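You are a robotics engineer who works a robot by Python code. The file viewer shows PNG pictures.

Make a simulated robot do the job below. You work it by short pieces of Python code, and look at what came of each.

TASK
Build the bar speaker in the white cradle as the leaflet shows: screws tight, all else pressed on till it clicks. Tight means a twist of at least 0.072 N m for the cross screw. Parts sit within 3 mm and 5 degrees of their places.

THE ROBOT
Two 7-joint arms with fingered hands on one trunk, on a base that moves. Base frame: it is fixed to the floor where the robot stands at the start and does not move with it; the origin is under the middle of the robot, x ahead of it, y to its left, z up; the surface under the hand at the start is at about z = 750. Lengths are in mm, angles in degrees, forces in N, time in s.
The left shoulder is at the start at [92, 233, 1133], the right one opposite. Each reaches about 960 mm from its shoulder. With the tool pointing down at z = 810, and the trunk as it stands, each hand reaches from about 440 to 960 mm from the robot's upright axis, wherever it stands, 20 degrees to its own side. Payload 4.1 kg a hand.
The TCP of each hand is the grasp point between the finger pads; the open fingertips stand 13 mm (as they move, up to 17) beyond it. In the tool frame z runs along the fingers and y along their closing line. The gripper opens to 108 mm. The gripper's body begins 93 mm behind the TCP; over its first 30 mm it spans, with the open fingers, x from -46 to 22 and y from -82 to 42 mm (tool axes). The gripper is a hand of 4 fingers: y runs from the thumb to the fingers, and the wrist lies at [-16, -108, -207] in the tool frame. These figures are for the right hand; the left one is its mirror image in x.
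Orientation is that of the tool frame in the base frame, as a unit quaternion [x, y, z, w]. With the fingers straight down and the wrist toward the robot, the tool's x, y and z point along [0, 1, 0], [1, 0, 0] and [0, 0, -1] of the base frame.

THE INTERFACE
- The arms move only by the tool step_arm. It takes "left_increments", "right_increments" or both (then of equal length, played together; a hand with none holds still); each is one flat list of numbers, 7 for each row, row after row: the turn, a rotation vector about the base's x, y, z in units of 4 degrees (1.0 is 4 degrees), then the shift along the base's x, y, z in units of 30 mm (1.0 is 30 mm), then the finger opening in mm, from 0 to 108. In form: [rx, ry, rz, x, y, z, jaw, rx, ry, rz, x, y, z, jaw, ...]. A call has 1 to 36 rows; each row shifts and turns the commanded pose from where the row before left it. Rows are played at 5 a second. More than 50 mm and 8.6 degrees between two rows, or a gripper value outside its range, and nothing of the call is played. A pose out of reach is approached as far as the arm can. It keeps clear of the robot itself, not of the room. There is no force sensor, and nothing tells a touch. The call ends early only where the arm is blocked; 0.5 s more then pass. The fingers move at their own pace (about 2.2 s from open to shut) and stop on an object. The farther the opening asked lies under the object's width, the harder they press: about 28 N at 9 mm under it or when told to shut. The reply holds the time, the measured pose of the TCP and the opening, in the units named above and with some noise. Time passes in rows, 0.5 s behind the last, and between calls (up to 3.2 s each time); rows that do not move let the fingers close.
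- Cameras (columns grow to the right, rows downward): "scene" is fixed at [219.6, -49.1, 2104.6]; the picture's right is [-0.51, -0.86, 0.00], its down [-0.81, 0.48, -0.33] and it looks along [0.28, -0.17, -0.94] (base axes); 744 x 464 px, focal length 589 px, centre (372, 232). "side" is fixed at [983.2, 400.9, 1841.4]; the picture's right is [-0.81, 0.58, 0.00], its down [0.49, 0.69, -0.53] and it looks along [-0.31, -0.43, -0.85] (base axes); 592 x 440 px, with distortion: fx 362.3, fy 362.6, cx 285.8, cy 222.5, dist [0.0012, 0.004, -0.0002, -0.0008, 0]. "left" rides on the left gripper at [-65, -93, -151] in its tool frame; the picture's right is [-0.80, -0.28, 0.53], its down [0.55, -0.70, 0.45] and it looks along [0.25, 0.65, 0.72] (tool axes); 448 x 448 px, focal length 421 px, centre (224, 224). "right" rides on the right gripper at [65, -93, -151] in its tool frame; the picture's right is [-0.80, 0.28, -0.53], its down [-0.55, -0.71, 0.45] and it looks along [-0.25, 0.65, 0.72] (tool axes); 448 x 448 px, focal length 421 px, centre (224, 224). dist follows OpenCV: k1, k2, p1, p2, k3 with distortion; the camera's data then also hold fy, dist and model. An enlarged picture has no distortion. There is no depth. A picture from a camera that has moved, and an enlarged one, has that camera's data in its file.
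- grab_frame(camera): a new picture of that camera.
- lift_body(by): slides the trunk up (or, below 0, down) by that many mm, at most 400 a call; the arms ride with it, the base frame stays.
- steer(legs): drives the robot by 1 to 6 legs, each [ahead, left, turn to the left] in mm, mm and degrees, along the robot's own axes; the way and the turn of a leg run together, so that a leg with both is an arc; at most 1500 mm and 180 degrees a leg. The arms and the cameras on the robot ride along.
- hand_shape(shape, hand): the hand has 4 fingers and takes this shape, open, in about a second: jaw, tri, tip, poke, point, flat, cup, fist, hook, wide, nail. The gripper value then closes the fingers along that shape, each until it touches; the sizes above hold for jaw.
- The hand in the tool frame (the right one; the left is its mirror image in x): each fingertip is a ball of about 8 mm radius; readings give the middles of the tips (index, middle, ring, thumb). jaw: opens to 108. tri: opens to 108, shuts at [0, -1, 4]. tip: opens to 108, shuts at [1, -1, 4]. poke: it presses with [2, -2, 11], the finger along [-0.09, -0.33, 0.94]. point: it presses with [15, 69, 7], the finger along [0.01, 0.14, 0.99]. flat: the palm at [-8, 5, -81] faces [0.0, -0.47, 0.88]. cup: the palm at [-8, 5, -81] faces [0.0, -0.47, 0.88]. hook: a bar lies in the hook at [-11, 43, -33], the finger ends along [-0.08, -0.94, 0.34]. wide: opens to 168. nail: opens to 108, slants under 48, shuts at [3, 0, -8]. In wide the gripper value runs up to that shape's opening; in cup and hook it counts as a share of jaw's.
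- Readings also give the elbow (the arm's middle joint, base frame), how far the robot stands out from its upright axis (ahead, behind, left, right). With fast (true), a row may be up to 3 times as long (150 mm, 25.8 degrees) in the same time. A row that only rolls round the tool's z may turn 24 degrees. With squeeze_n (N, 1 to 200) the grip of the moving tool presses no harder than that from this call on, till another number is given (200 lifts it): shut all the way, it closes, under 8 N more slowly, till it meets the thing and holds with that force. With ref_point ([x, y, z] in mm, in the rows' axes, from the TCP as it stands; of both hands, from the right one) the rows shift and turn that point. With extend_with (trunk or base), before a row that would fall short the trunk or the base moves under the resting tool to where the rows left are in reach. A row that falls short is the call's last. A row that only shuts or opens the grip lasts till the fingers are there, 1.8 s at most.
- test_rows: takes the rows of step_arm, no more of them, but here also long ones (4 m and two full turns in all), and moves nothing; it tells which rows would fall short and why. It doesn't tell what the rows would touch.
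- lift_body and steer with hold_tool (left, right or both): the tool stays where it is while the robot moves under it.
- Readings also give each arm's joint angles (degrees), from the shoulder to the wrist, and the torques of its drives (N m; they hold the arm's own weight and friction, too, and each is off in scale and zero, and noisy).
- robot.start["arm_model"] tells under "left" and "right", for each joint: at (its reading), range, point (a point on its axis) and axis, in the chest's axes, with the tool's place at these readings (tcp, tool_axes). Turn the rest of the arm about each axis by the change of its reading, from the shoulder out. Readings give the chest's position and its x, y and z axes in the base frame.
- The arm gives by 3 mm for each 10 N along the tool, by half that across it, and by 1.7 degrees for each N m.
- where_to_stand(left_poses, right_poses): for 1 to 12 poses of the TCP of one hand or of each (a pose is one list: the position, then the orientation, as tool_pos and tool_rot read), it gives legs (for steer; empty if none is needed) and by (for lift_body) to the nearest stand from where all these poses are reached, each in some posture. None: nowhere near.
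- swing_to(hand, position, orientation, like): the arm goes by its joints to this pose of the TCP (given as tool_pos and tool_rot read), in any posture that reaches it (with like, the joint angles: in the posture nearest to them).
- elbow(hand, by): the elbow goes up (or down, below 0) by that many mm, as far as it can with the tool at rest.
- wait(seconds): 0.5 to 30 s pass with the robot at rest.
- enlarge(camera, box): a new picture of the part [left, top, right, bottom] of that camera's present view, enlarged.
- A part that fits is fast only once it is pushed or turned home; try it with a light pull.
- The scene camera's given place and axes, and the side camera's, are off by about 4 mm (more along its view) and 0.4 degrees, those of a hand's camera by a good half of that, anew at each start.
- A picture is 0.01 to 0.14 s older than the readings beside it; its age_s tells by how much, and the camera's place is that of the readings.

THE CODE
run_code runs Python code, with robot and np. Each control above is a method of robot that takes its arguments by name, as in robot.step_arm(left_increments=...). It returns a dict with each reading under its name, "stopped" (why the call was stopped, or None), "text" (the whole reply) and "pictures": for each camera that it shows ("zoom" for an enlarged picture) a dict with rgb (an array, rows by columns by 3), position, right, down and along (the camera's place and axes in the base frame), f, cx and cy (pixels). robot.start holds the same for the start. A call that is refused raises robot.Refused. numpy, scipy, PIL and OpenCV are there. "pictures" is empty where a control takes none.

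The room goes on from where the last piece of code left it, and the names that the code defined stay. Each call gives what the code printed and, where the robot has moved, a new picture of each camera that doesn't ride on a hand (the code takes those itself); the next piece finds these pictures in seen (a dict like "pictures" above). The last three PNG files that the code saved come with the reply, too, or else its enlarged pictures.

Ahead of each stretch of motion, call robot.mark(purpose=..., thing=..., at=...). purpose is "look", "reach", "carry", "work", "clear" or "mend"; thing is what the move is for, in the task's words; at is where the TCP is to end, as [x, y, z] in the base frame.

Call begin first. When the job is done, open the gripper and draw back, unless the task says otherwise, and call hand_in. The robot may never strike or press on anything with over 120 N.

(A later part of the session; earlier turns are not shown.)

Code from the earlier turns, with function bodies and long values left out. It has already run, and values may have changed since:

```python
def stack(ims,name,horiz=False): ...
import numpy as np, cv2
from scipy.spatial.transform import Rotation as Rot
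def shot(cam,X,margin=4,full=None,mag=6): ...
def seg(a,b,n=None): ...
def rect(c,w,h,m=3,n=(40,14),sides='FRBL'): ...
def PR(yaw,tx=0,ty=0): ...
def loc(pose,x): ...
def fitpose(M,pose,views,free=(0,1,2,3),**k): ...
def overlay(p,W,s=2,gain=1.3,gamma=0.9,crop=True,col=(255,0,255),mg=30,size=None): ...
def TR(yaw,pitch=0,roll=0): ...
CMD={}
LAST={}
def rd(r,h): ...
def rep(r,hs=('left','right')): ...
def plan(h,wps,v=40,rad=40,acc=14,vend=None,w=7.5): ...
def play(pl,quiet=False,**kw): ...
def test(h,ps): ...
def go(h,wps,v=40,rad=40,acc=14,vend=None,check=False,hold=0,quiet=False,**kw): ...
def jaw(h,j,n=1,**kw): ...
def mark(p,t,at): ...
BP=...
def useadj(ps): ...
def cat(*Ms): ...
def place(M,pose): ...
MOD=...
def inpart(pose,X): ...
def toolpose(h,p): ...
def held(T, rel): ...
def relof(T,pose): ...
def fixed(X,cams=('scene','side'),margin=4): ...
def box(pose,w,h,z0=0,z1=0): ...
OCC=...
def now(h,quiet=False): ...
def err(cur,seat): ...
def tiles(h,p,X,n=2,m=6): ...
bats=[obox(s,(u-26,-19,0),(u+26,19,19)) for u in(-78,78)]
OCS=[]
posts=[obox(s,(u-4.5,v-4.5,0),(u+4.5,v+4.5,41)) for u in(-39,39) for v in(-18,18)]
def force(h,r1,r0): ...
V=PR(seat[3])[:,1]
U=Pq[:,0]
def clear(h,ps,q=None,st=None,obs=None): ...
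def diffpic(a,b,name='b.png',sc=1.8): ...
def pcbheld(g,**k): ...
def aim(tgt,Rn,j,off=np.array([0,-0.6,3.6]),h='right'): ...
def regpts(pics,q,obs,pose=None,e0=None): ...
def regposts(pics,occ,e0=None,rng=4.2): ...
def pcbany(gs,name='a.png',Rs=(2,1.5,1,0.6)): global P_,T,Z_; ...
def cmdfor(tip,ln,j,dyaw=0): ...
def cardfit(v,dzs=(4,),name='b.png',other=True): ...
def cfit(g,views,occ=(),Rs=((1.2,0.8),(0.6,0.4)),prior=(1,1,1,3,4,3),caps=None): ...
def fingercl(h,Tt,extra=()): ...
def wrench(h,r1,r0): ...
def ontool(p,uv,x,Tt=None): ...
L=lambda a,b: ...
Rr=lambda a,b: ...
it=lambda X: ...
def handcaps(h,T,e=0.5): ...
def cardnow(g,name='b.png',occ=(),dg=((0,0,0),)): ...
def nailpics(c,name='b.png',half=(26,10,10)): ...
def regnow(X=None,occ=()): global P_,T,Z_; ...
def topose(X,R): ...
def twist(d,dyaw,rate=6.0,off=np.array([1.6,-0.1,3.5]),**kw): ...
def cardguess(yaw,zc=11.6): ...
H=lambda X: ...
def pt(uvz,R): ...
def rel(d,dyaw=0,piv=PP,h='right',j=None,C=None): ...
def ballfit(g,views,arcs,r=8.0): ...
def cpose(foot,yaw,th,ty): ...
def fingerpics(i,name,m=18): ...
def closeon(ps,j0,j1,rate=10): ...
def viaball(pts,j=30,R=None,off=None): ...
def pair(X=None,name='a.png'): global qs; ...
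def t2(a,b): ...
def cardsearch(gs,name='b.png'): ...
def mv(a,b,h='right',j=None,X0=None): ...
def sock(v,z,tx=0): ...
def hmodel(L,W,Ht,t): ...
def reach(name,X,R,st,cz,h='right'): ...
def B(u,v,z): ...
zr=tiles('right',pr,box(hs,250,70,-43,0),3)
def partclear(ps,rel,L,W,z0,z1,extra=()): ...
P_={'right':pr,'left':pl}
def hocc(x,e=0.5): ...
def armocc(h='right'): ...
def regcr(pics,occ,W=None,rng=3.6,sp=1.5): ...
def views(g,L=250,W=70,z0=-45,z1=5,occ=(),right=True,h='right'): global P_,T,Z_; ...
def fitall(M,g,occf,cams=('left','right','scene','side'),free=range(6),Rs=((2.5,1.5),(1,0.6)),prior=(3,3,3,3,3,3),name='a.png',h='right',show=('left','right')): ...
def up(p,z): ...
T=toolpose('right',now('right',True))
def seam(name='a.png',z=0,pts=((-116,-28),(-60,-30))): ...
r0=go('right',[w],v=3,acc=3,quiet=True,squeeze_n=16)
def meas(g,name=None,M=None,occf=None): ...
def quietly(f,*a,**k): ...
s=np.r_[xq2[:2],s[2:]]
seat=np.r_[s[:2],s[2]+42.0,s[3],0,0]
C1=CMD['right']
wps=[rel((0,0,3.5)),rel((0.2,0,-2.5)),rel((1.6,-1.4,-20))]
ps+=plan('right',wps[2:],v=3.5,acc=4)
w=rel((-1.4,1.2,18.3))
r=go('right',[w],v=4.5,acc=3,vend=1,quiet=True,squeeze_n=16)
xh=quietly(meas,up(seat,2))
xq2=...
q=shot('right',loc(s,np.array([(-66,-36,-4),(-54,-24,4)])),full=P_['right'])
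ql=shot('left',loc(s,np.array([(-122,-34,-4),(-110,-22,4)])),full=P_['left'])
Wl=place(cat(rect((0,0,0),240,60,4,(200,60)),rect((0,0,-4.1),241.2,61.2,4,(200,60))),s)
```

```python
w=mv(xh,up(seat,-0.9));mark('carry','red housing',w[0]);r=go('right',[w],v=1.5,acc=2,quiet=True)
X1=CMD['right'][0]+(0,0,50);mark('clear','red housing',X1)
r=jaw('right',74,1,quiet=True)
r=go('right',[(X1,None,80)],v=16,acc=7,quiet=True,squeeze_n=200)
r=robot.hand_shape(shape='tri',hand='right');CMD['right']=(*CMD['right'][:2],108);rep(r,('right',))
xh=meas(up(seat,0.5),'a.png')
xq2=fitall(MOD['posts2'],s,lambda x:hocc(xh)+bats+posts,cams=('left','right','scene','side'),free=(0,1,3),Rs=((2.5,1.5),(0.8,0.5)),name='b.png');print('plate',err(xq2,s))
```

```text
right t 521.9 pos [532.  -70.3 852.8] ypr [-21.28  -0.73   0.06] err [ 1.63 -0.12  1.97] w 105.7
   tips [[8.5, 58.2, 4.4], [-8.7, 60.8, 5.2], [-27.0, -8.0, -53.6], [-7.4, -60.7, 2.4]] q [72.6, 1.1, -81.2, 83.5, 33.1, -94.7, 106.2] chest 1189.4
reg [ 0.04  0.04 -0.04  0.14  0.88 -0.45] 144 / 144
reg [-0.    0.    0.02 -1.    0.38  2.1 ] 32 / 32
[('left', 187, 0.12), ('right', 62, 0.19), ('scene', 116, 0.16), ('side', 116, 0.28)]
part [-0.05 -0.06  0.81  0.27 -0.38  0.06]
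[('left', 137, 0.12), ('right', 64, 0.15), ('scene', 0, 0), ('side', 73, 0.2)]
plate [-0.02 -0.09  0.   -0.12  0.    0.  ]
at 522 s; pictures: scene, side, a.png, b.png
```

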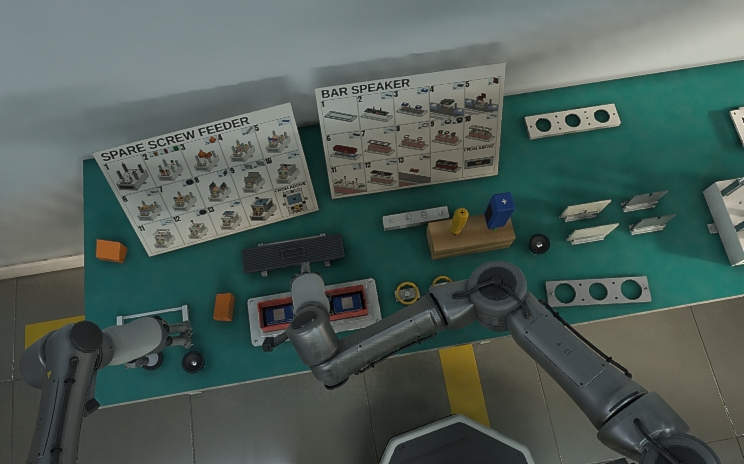

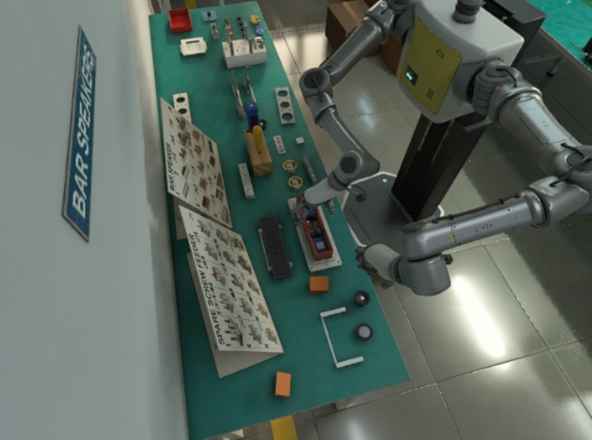

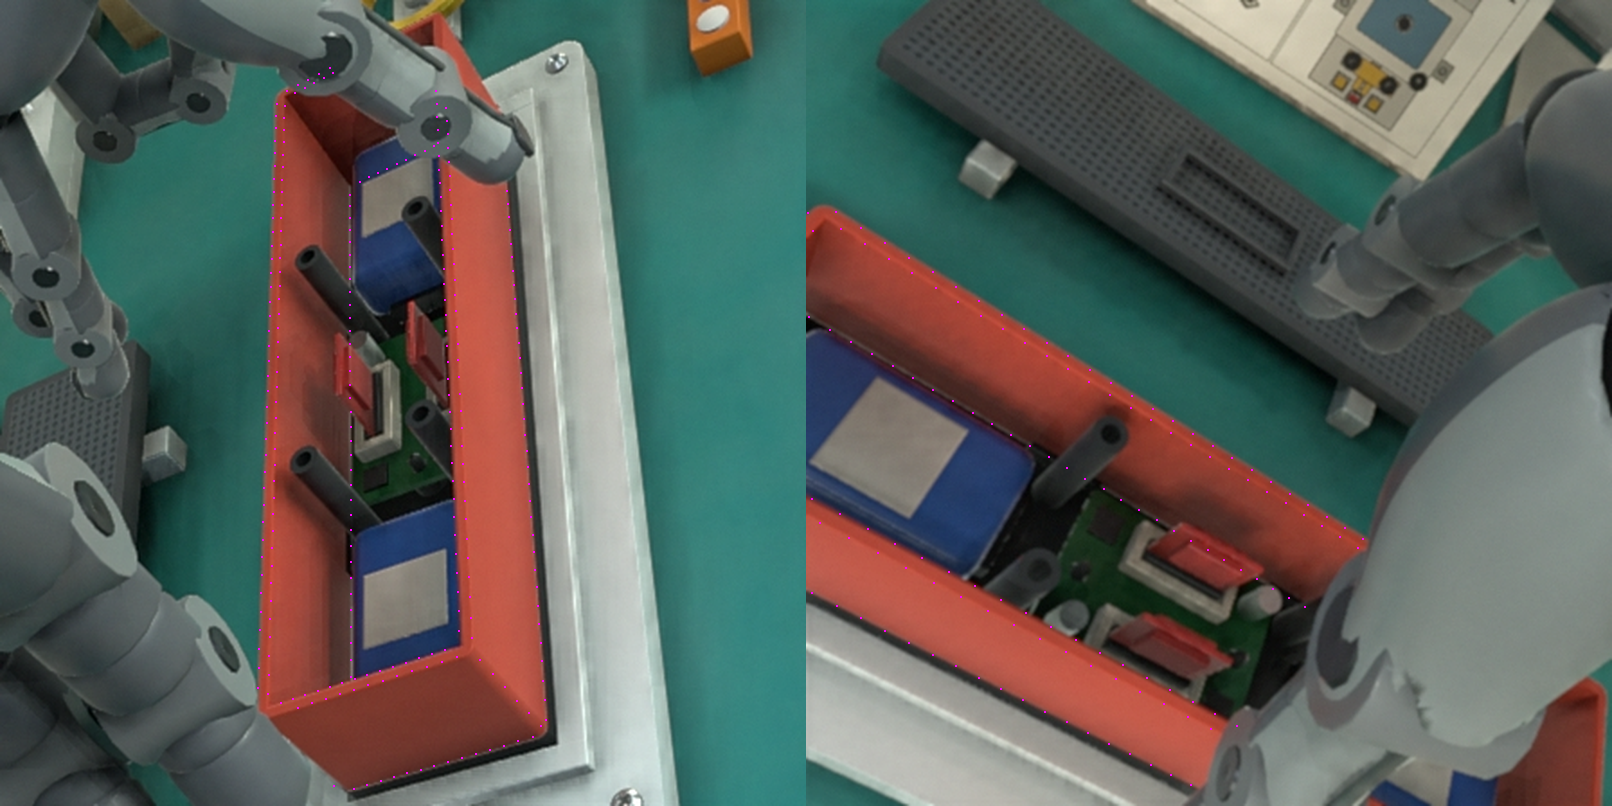

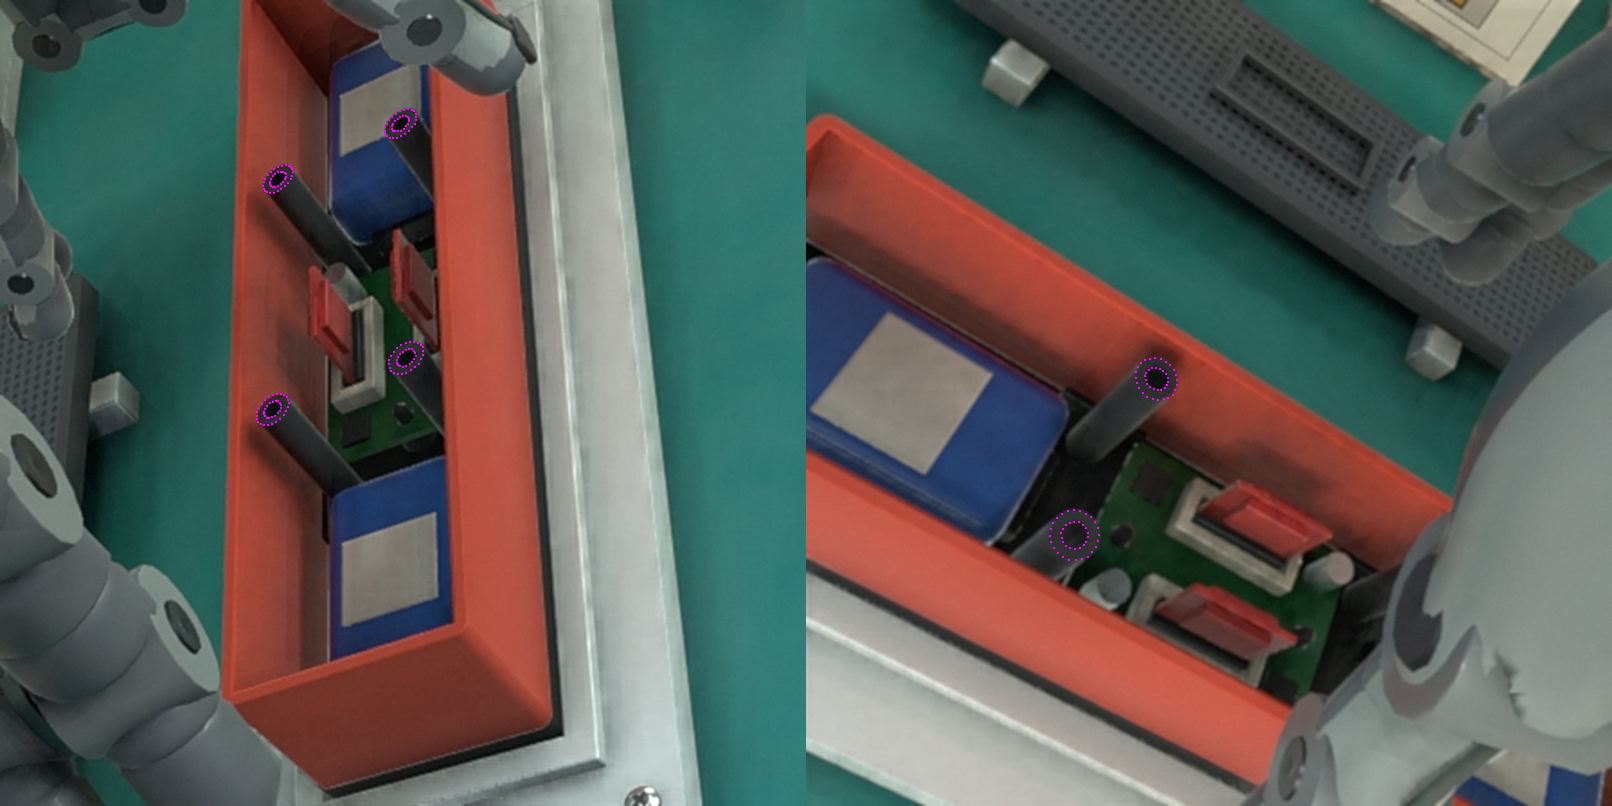

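```python
HS=xh.copy();HS[4:6]=0;HS[2]=seat[2]+0.6
OCC[:]=[];OCS[:]=[];bf=np.array(BP['baffle']);vs=fixed(box(bf,250,70,-10,12));bf=fitpose(MOD['baffle'],bf,vs,(0,1,2,3),Rs=(2,1,0.7))
stack([overlay(shot(c,box(bf,250,70,-10,12)),place(MOD['baffle'],bf),s=1.4,crop=False) for c in('scene','side')],'a.png',True)
Rb=TR(bf[3],0);Xg=bf[:3]+np.array([0,0,5.]);Xh=Xg+(0,0,26)
wps=[(B(60,490,870),TR(-23),95),(B(470,455,850),Rb,84),(Xh,Rb,80)]
ps=plan('right',wps,v=45,rad=[100,60],acc=12);print(len(ps),test('right',ps)[:300]);clear('right',ps)
```

```text
[ 225.36 -666.95  758.79  -28.02    0.      0.  ] inliers [(331, 452, 0.07), (270, 452, 0.13)]
19 every row is in reach
right fingertips at the last pose, as now bent (base frame): [[283.0, -686.0, 787.0], [277.0, -702.0, 786.0], [207.0, -686.0, 846.0], [170.0, -644.0, 789.0]]
clear {'yellow': (98, 5, 8), 'blue': (95, 5, 10), 'leaf1': (220, 5, 0), 'leaf2': (256, 5, 1)} q [ -6.   8.  19. 132.  10. -92.   3.] err 0.0 margin 12 elbow [ -99. -452.  812.]
at 522 s; pictures: scene, side, a.png
```

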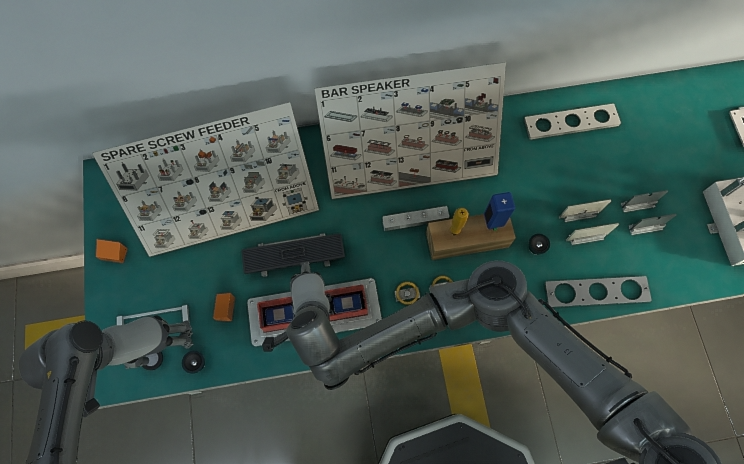

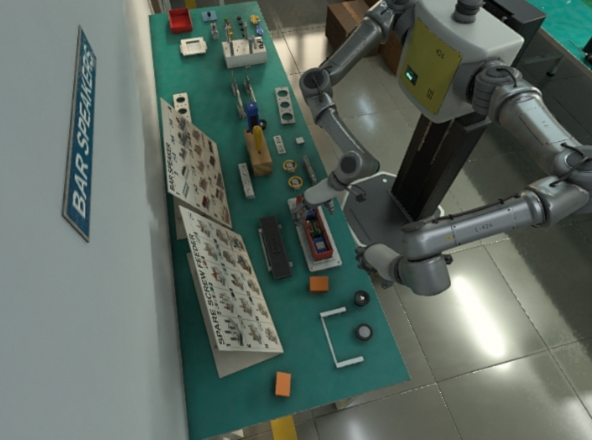

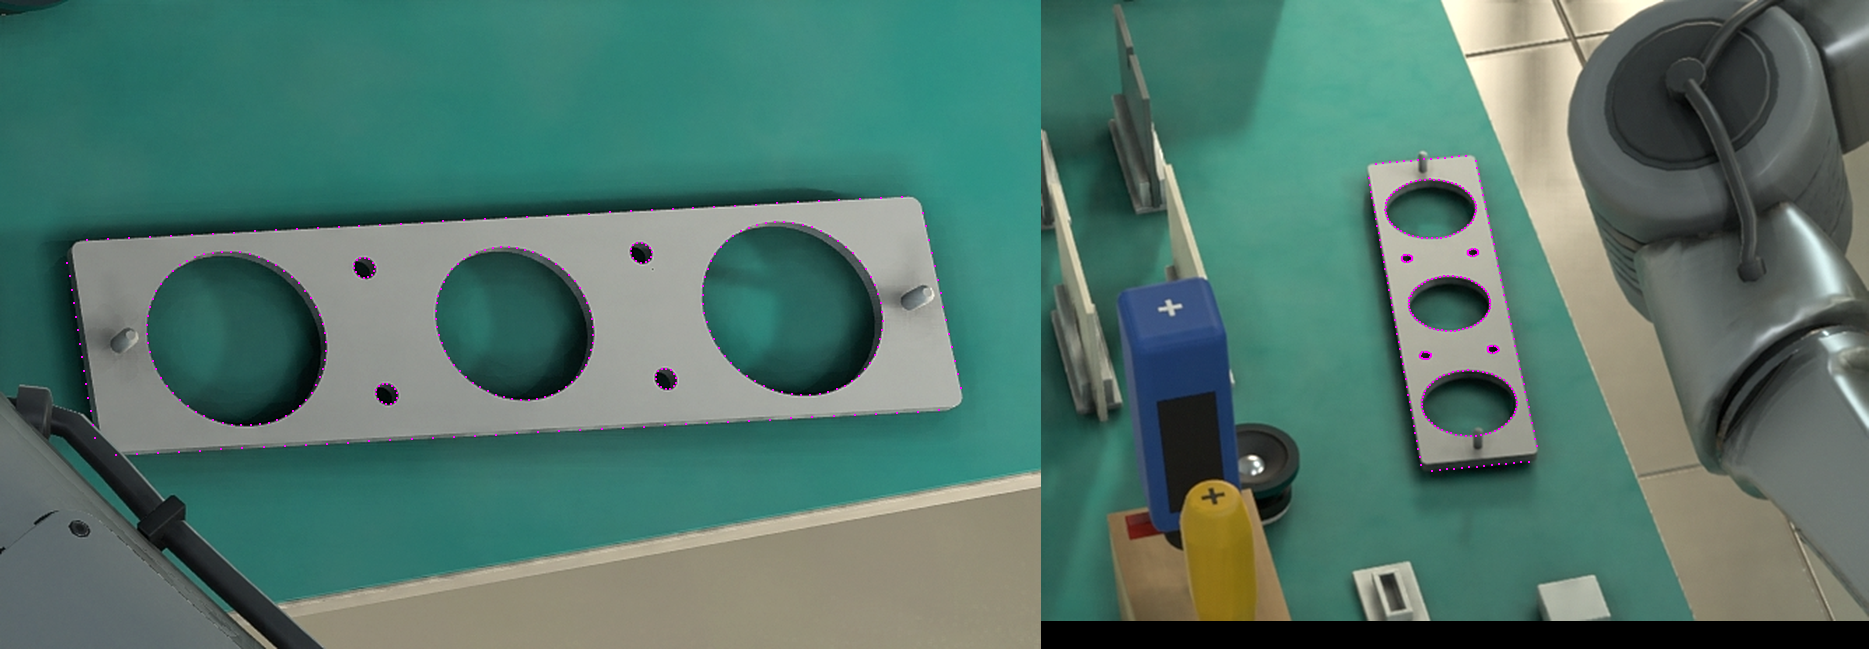

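```python
mark('reach','grey baffle',Xg);r0=play({'right':ps})
def handfit(M,g,L,W,z0,z1,h='right',free=(0,1,2,3),Rs=(3,1.5,0.8,0.5),prior=None,name='a.png',occ=()):
    global T,P_,zr
    p=now(h,True);P_={h:p};T=toolpose(h,p);zr=tiles(h,p,box(g,L,W,z0,z1),3);OCS[:]=handcaps(h,T,1);OCC[:]=list(occ)
    x=fitpose(M,g,[zr],free,Rs=Rs,prior=prior);print('moved',err(x,np.array(g)))
    print('tips in part',inpart(x,np.array(LAST[h+'_fingertips'])@T[1].T+T[0]).round(1).tolist())
    if name:overlay(shot(h,box(x,L,W,z0,z1),full=p),place(M,x),s=2,crop=False).save(name)
    OCS[:]=[];OCC[:]=[];return x
xb=handfit(MOD['baffle'],bf,250,70,-10,12)
```

```text
right t 526.4 pos [ 226.7 -666.8  792.7] ypr [-27.48  -0.18   0.29] err [1.34 0.15 2.91] w 81.4
   tips [[8.7, 48.4, 3.9], [-9.1, 48.4, 3.8], [-26.2, -6.3, -60.0], [-5.1, -46.6, 2.9]] q [-19.5, 53.2, -8.7, 133.4, 16.9, -69.4, 52.8] chest 1193.0
[ 225.17 -667.51  759.96  -28.08    0.      0.  ] inliers [(164, 452, 0.04)]
moved [ 0.58  0.09  1.16 -0.06  0.    0.  ]
tips in part [[-9.5, 48.8, 28.8], [8.3, 48.9, 28.8], [26.0, -5.6, 92.5], [4.9, -46.1, 29.7]]
at 526 s; pictures: scene, side, a.png
```

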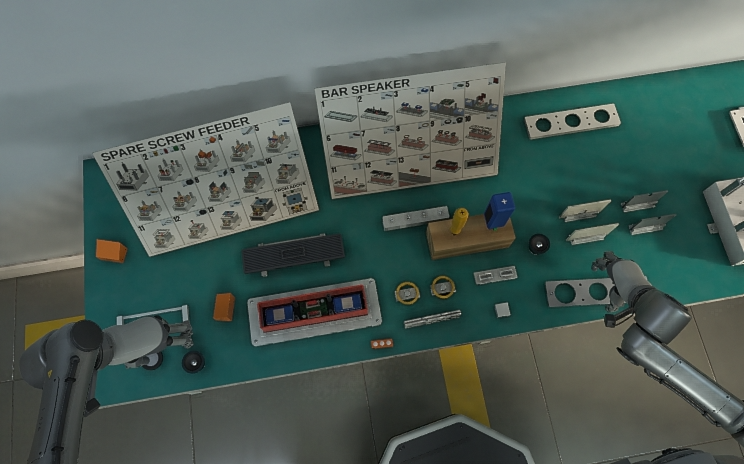

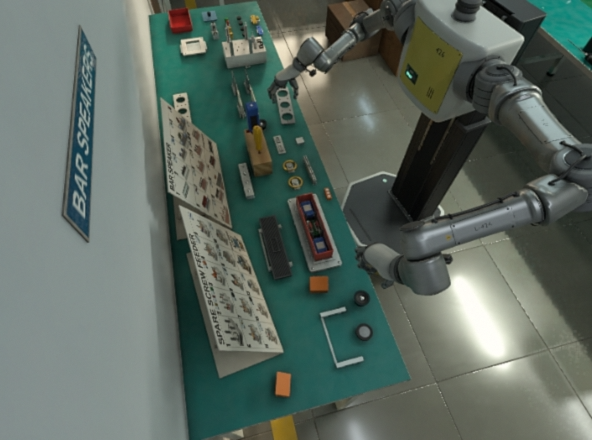

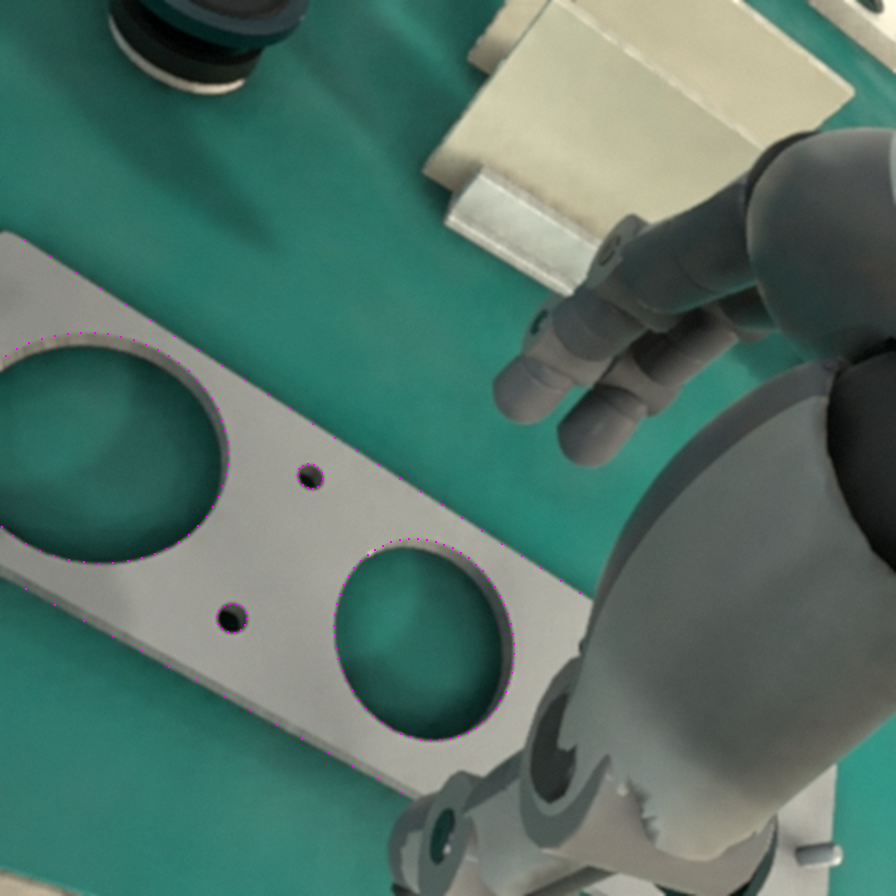

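```python
def relp(d,pose,dyaw=0,j=None,h='right',piv=np.zeros(3)):
    X,R,J=CMD[h];Q=Rot.from_euler('z',dyaw,degrees=True).as_matrix();return X+R@piv+PR(pose[3])@np.array(d,float)-Q@R@piv,Q@R,J if j is None else j
wps=[relp((-1.2,-1.4,-14),xb,-0.5,j=69),relp((-1.2,-1.4,-29),xb,-0.5,j=69)];ps=plan('right',wps,v=8,rad=3,acc=3,vend=1.2);ps=[(p[0],p[1],69) for p in ps];mark('reach','grey baffle',wps[-1][0]);r=play({'right':ps});print('F',force('right',r,r0))
xb=handfit(MOD['baffle'],xb,250,70,-10,12)
```

```text
right t 528.7 pos [ 227.  -664.7  762.8] ypr [-28.25  -0.22   0.14] err [2.31 0.53 2.01] w 69.0
   tips [[9.0, 42.5, 3.2], [-10.2, 42.1, 4.3], [-27.1, -7.9, -60.0], [-5.3, -42.0, 2.9]] q [-19.6, 50.2, -11.1, 129.9, 13.0, -66.8, 52.2] chest 1193.1
F [-1.44  0.42 -4.29]
[ 225.25 -667.39  759.24  -28.15    0.      0.  ] inliers [(146, 452, 0.07)]
moved [-0.14  0.02 -0.72 -0.07  0.    0.  ]
tips in part [[-10.6, 41.9, 0.4], [8.6, 41.5, -0.8], [25.7, -8.7, 63.3], [3.6, -42.6, 0.4]]
at 529 s; pictures: scene, side, a.png
```

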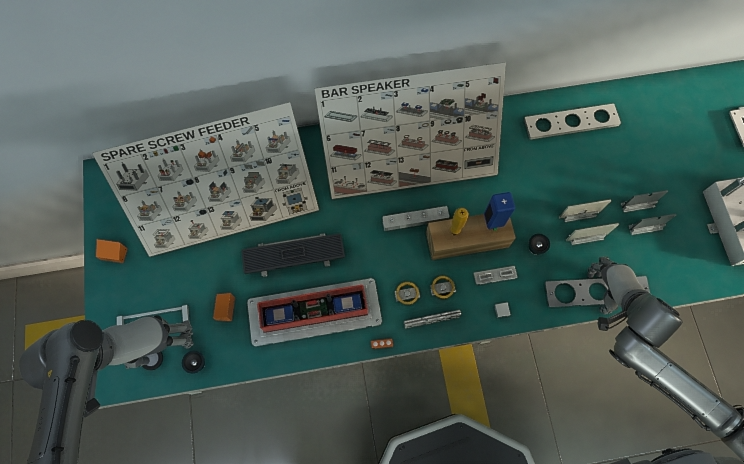

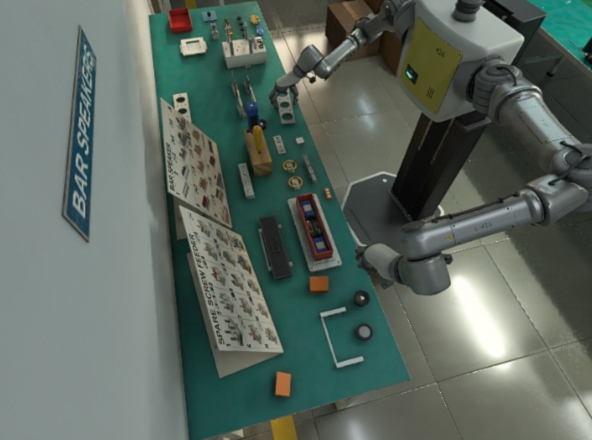

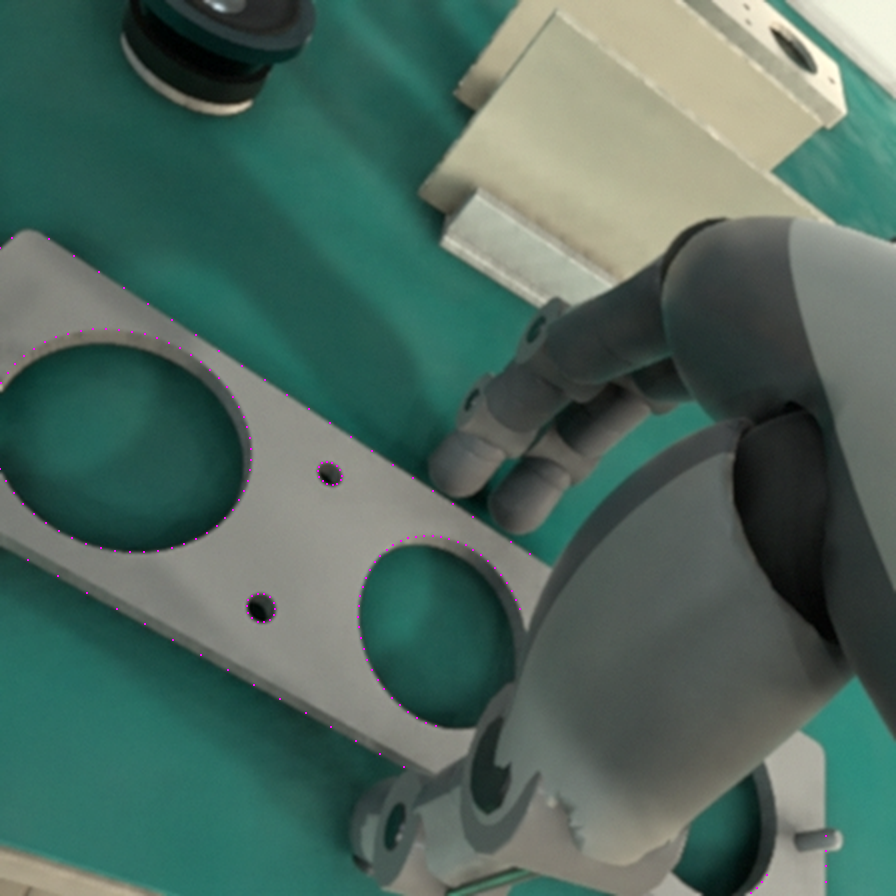

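```python
r=jaw('right',0,1,squeeze_n=5)
w=relp((0,6,14),xb);mark('carry','grey baffle',w[0]);r=go('right',[relp((0,0,5),xb),w],v=5,rad=3,acc=3)
T=toolpose('right',now('right',True));g=xb.copy();g[:3]+=PR(xb[3])@np.array([0,6,12])
xb2=handfit(MOD['baffle'],g,250,70,-10,12,free=range(6),prior=(3,3,3,2,2,2));relb=relof(T,xb2);print(relb[0],xb2)
```

```text
right t 529.6 pos [ 227.3 -664.3  762.7] ypr [-28.15  -0.37   0.18] err [2.61 0.93 1.91] w 59.3
   tips [[10.6, 37.5, 4.1], [-10.2, 36.6, 3.7], [-27.6, -7.1, -60.0], [-4.2, -39.4, 3.1]] q [-19.6, 50.1, -11.1, 129.9, 13.0, -66.7, 52.2] chest 1193.1
right t 530.9 pos [ 231.7 -667.9  776.1] ypr [-28.25  -0.08   0.35] err [1.72 0.16 1.31] w 56.3
   tips [[8.2, 35.4, 4.0], [-9.4, 35.6, 3.7], [-27.4, -6.1, -69.0], [-4.0, -37.4, 2.8]] q [-18.4, 51.4, -10.2, 130.9, 15.2, -68.6, 52.4] chest 1193.0
[ 230.72 -667.82  772.19  -27.72    0.74   -0.57] inliers [(134, 452, 0.03)]
moved [-2.21 -0.97  0.95  0.43  0.74 -0.57]
tips in part [[-10.0, 35.3, -0.6], [7.6, 35.4, -0.6], [26.4, -5.5, 72.4], [1.6, -37.5, 1.4]]
[-2.11  0.15  3.73] [ 230.72 -667.82  772.19  -27.72    0.74   -0.57]
at 531 s; pictures: scene, side, a.png
```

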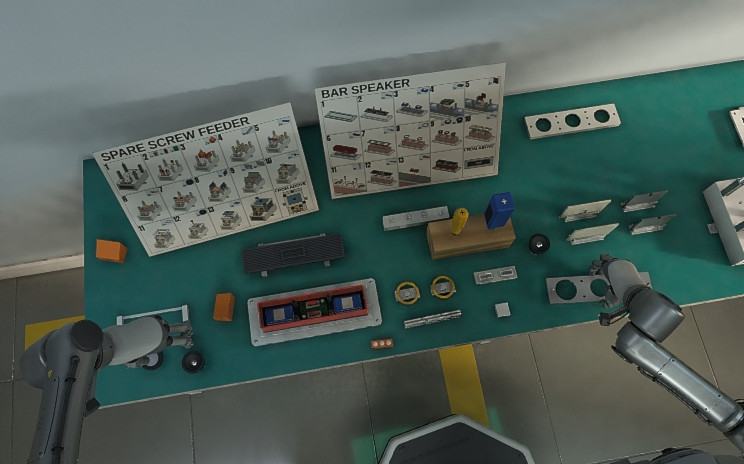

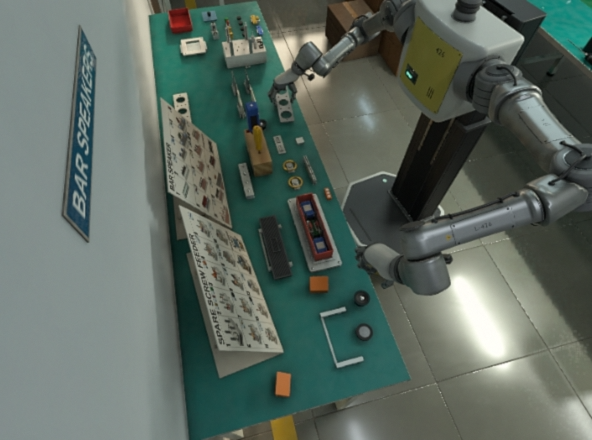

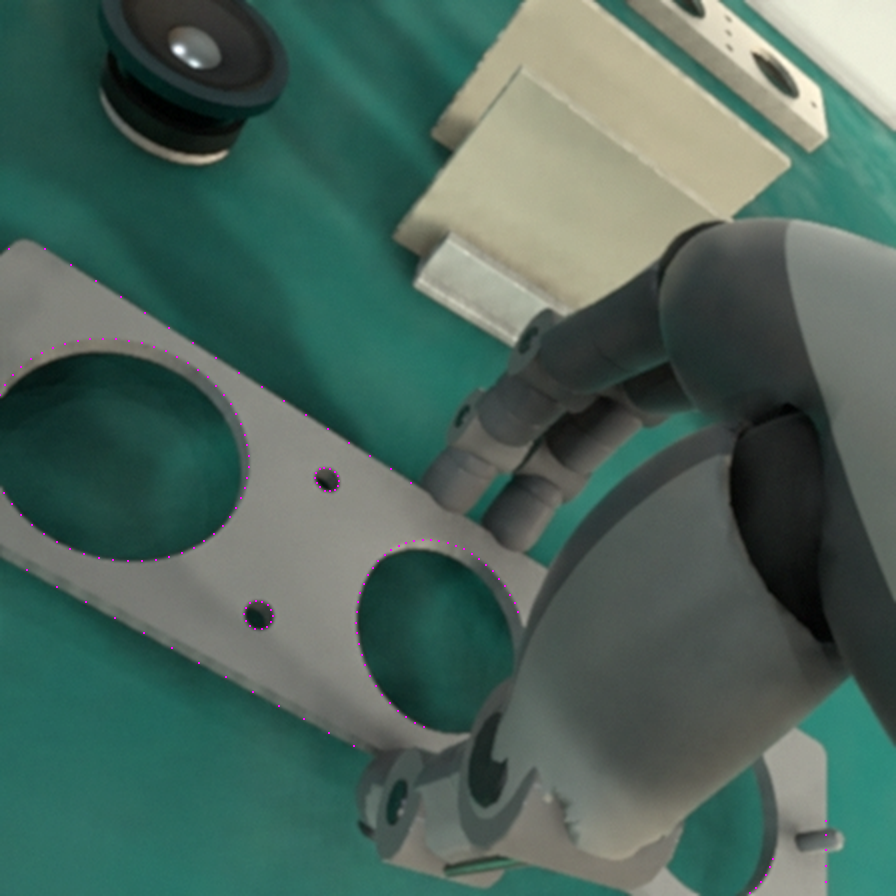

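```python
X0=CMD['right'][0];w=(X0+B(-70,28,12),TR(-26),0);mark('carry','grey baffle',w[0]);t0=LAST['t'];r=go('right',[w],v=30,acc=14,quiet=True)
T=toolpose('right',now('right',True));xb3=handfit(MOD['baffle'],held(T,relb),250,70,-10,12,free=range(6),prior=(3,3,3,2,2,2));print(r['t']-t0)
```

```text
[ 281.67 -613.73  783.19  -25.2     1.47   -0.75] inliers [(136, 452, 0.04)]
moved [-0.08 -0.17 -0.39  0.28  1.47 -0.75]
tips in part [[-11.0, 35.4, -0.6], [7.8, 35.5, -0.7], [26.8, -4.5, 72.7], [1.5, -37.4, 2.2]]
1.3000000000000682
at 532 s; pictures: scene, side, a.png
```

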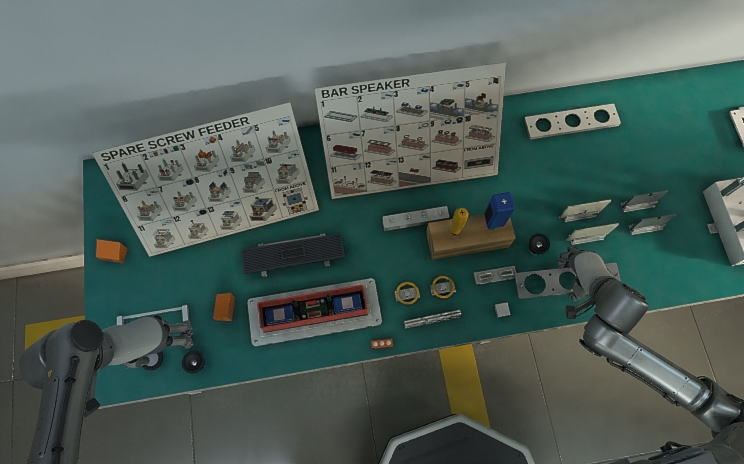

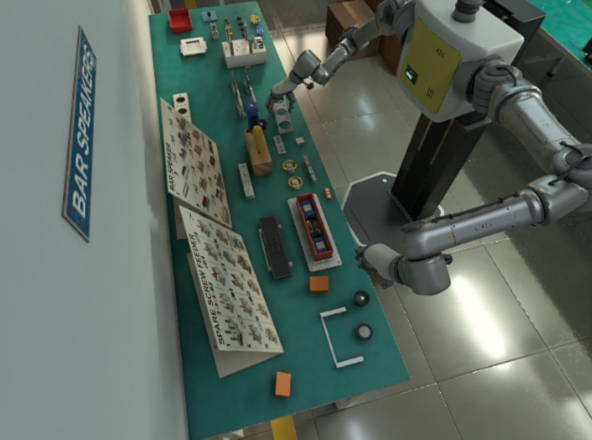

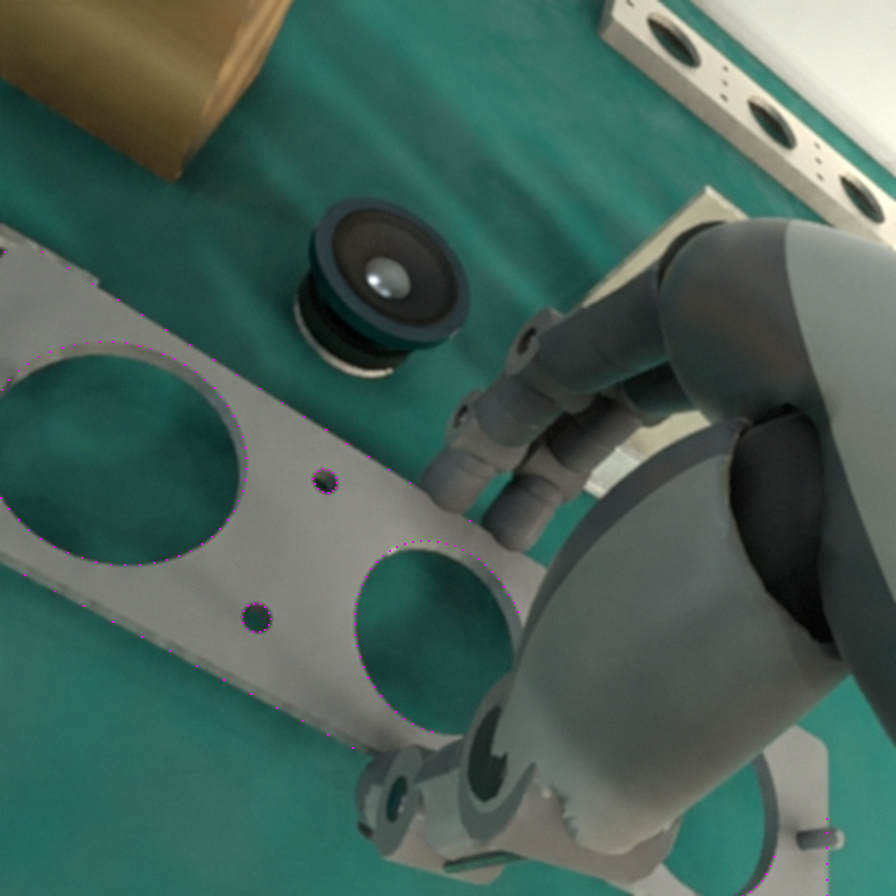

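```python
q=shot('scene',np.array([B(380,380,750),B(640,420,750)]));q2=shot('side',np.array([B(380,380,750),B(640,420,750)]))
W=np.vstack([seg(B(380,v,750.4),B(640,v,750.4),60) for v in(395,400)])
stack([overlay(q,W,s=1.4,crop=False),overlay(q2,W,s=1.4,crop=False)],'a.png',True)
print(xb3[:3]@U,xb3[:3]@V)
```

```text
468.74775329046685 486.09068826020297
at 532 s; pictures: a.png
```

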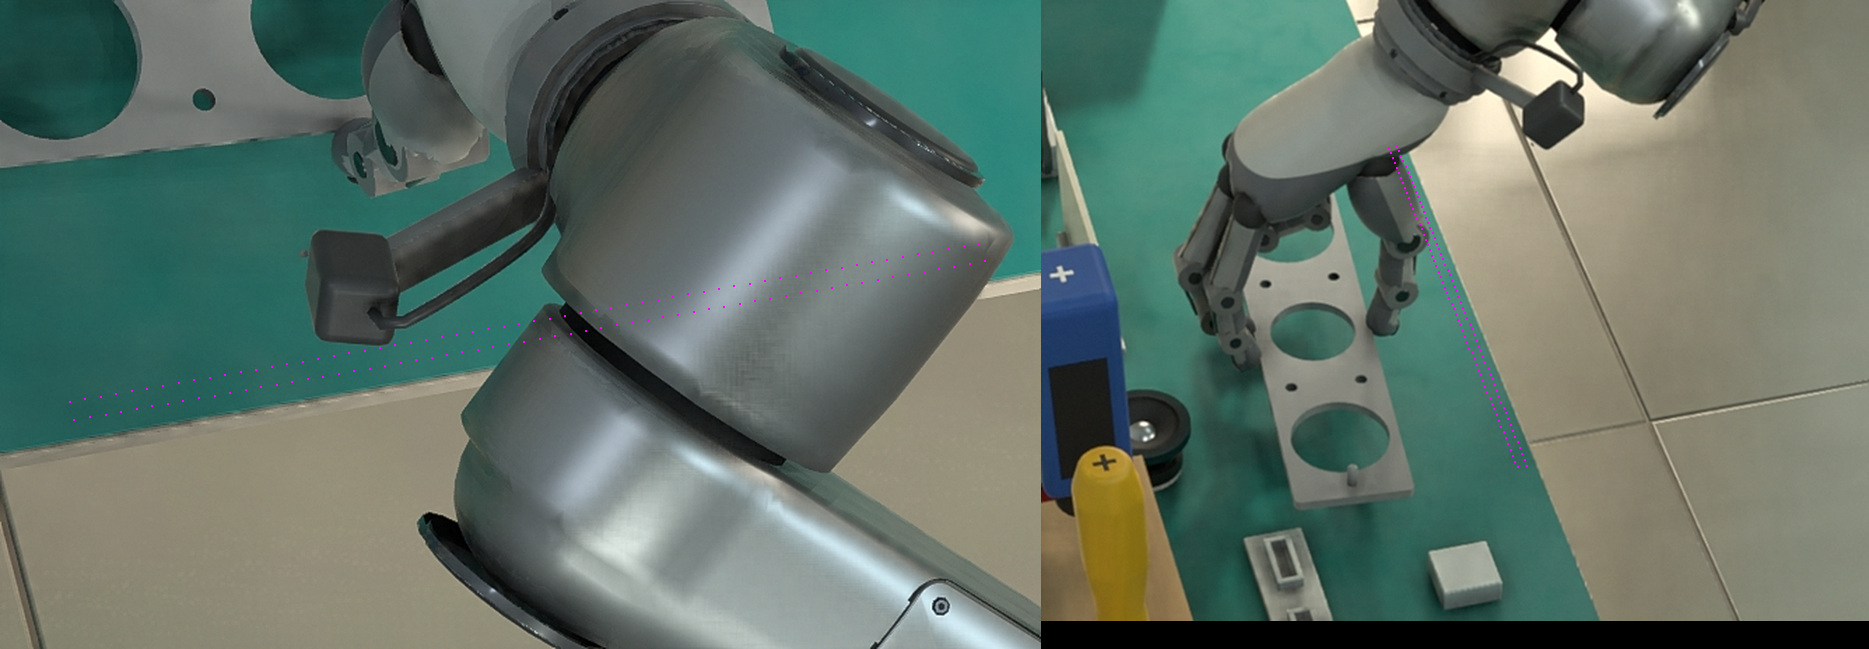

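```python
tg=np.r_[B(535,421.5,759.0),-21.4,0,0];g=xb3.copy();g[4]=0.6;g[5]=-0.3
mid=np.r_[B(492,462,765.5),-23,0,0];wps=[mv(g,mid),mv(g,up(tg,3)),mv(g,up(tg,0.2))];ps=plan('right',wps,v=30,rad=[20,3],acc=16);print(len(ps),[np.round([p[0]@U,p[0]@V,p[0][2]]).tolist() for p in ps]);tx=test('right',ps);print(tx[:300])
wl=mv(g,up(tg,-3));wl=(wl[0],wl[1]@Rot.from_rotvec(np.radians([-2.5,0,0])).as_matrix(),70);print(test('right',ps+[wl])[:200])
```

```text
5 [[476.0, 478.0, 781.0], [491.0, 462.0, 771.0], [510.0, 445.0, 768.0], [527.0, 428.0, 766.0], [534.0, 421.0, 763.0]]
every row is in reach
right fingertips at the last pose, as now bent (base frame): [[235.0, -654.0, 760.0], [229.0, -672.0, 760.0], [183.0, -674.0, 833.0], [163.0, -640.0, 761.0]]
every row is in reach
right fingertips at the last pose, as now bent (base frame): [[235.0, -654.0, 758.0], [229.0, -672.0, 758.0], [180.0, -673.0, 829.0], [163.0, -640.0, 756.0]]
at 532 s; pictures: scene, side
```

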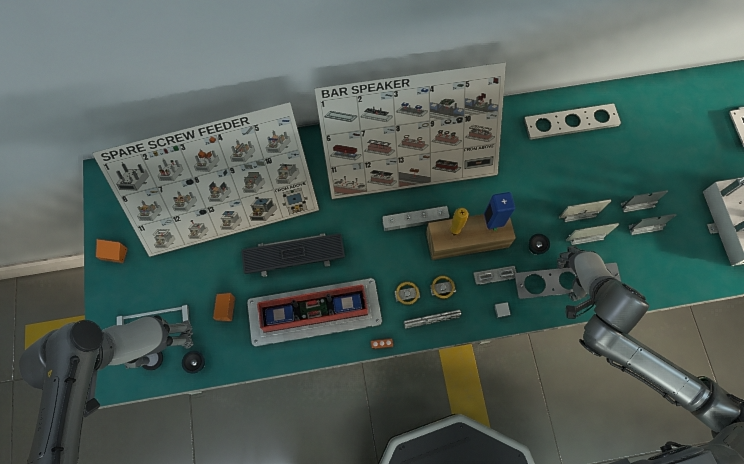

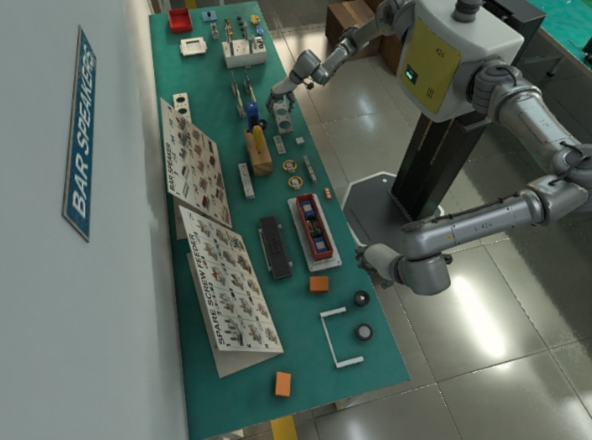

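```python
mark('mend','grey baffle',wps[-1][0]);r=play({'right':ps},squeeze_n=3);print('F',force('right',r,r0))
xb=handfit(MOD['baffle'],tg,250,70,-10,12,free=range(6),prior=(3,3,3,2,2,2),Rs=(4,2,1,0.5));print(xb,xb[:3]@U,xb[:3]@V)
W=np.vstack([seg(B(380,389.2,750.4),B(640,389.2,750.4),80)]);q=shot('side',box(xb,250,100,-10,30));stack([overlay(P_['right'],W,s=1.8,crop=False),overlay(q,W,s=1.4,crop=False)],'b.png',True)
```

```text
right t 533.7 pos [ 198.7 -649.3  763.7] ypr [-22.43   0.67   0.45] err [1.51 1.91 0.89] w 56.6
   tips [[9.5, 35.8, 5.5], [-9.4, 35.6, 3.7], [-27.1, -7.0, -67.3], [-4.0, -37.4, 2.8]] q [-25.1, 52.9, -10.3, 133.4, 15.0, -62.3, 49.1] chest 1193.0
F [-0.09 -2.31  1.9 ]
[ 196.92 -650.97  759.41  -21.72   -0.09    0.21] inliers [(150, 452, 0.04)]
moved [-0.67 -0.74  0.41 -0.32 -0.09  0.21]
tips in part [[-11.2, 36.1, -1.5], [7.8, 35.7, 0.2], [25.4, -6.5, 71.4], [1.5, -37.2, 1.7]]
[ 196.92 -650.97  759.41  -21.72   -0.09    0.21] 534.3275401867718 420.76103462493097
at 534 s; pictures: scene, side, a.png, b.png
```

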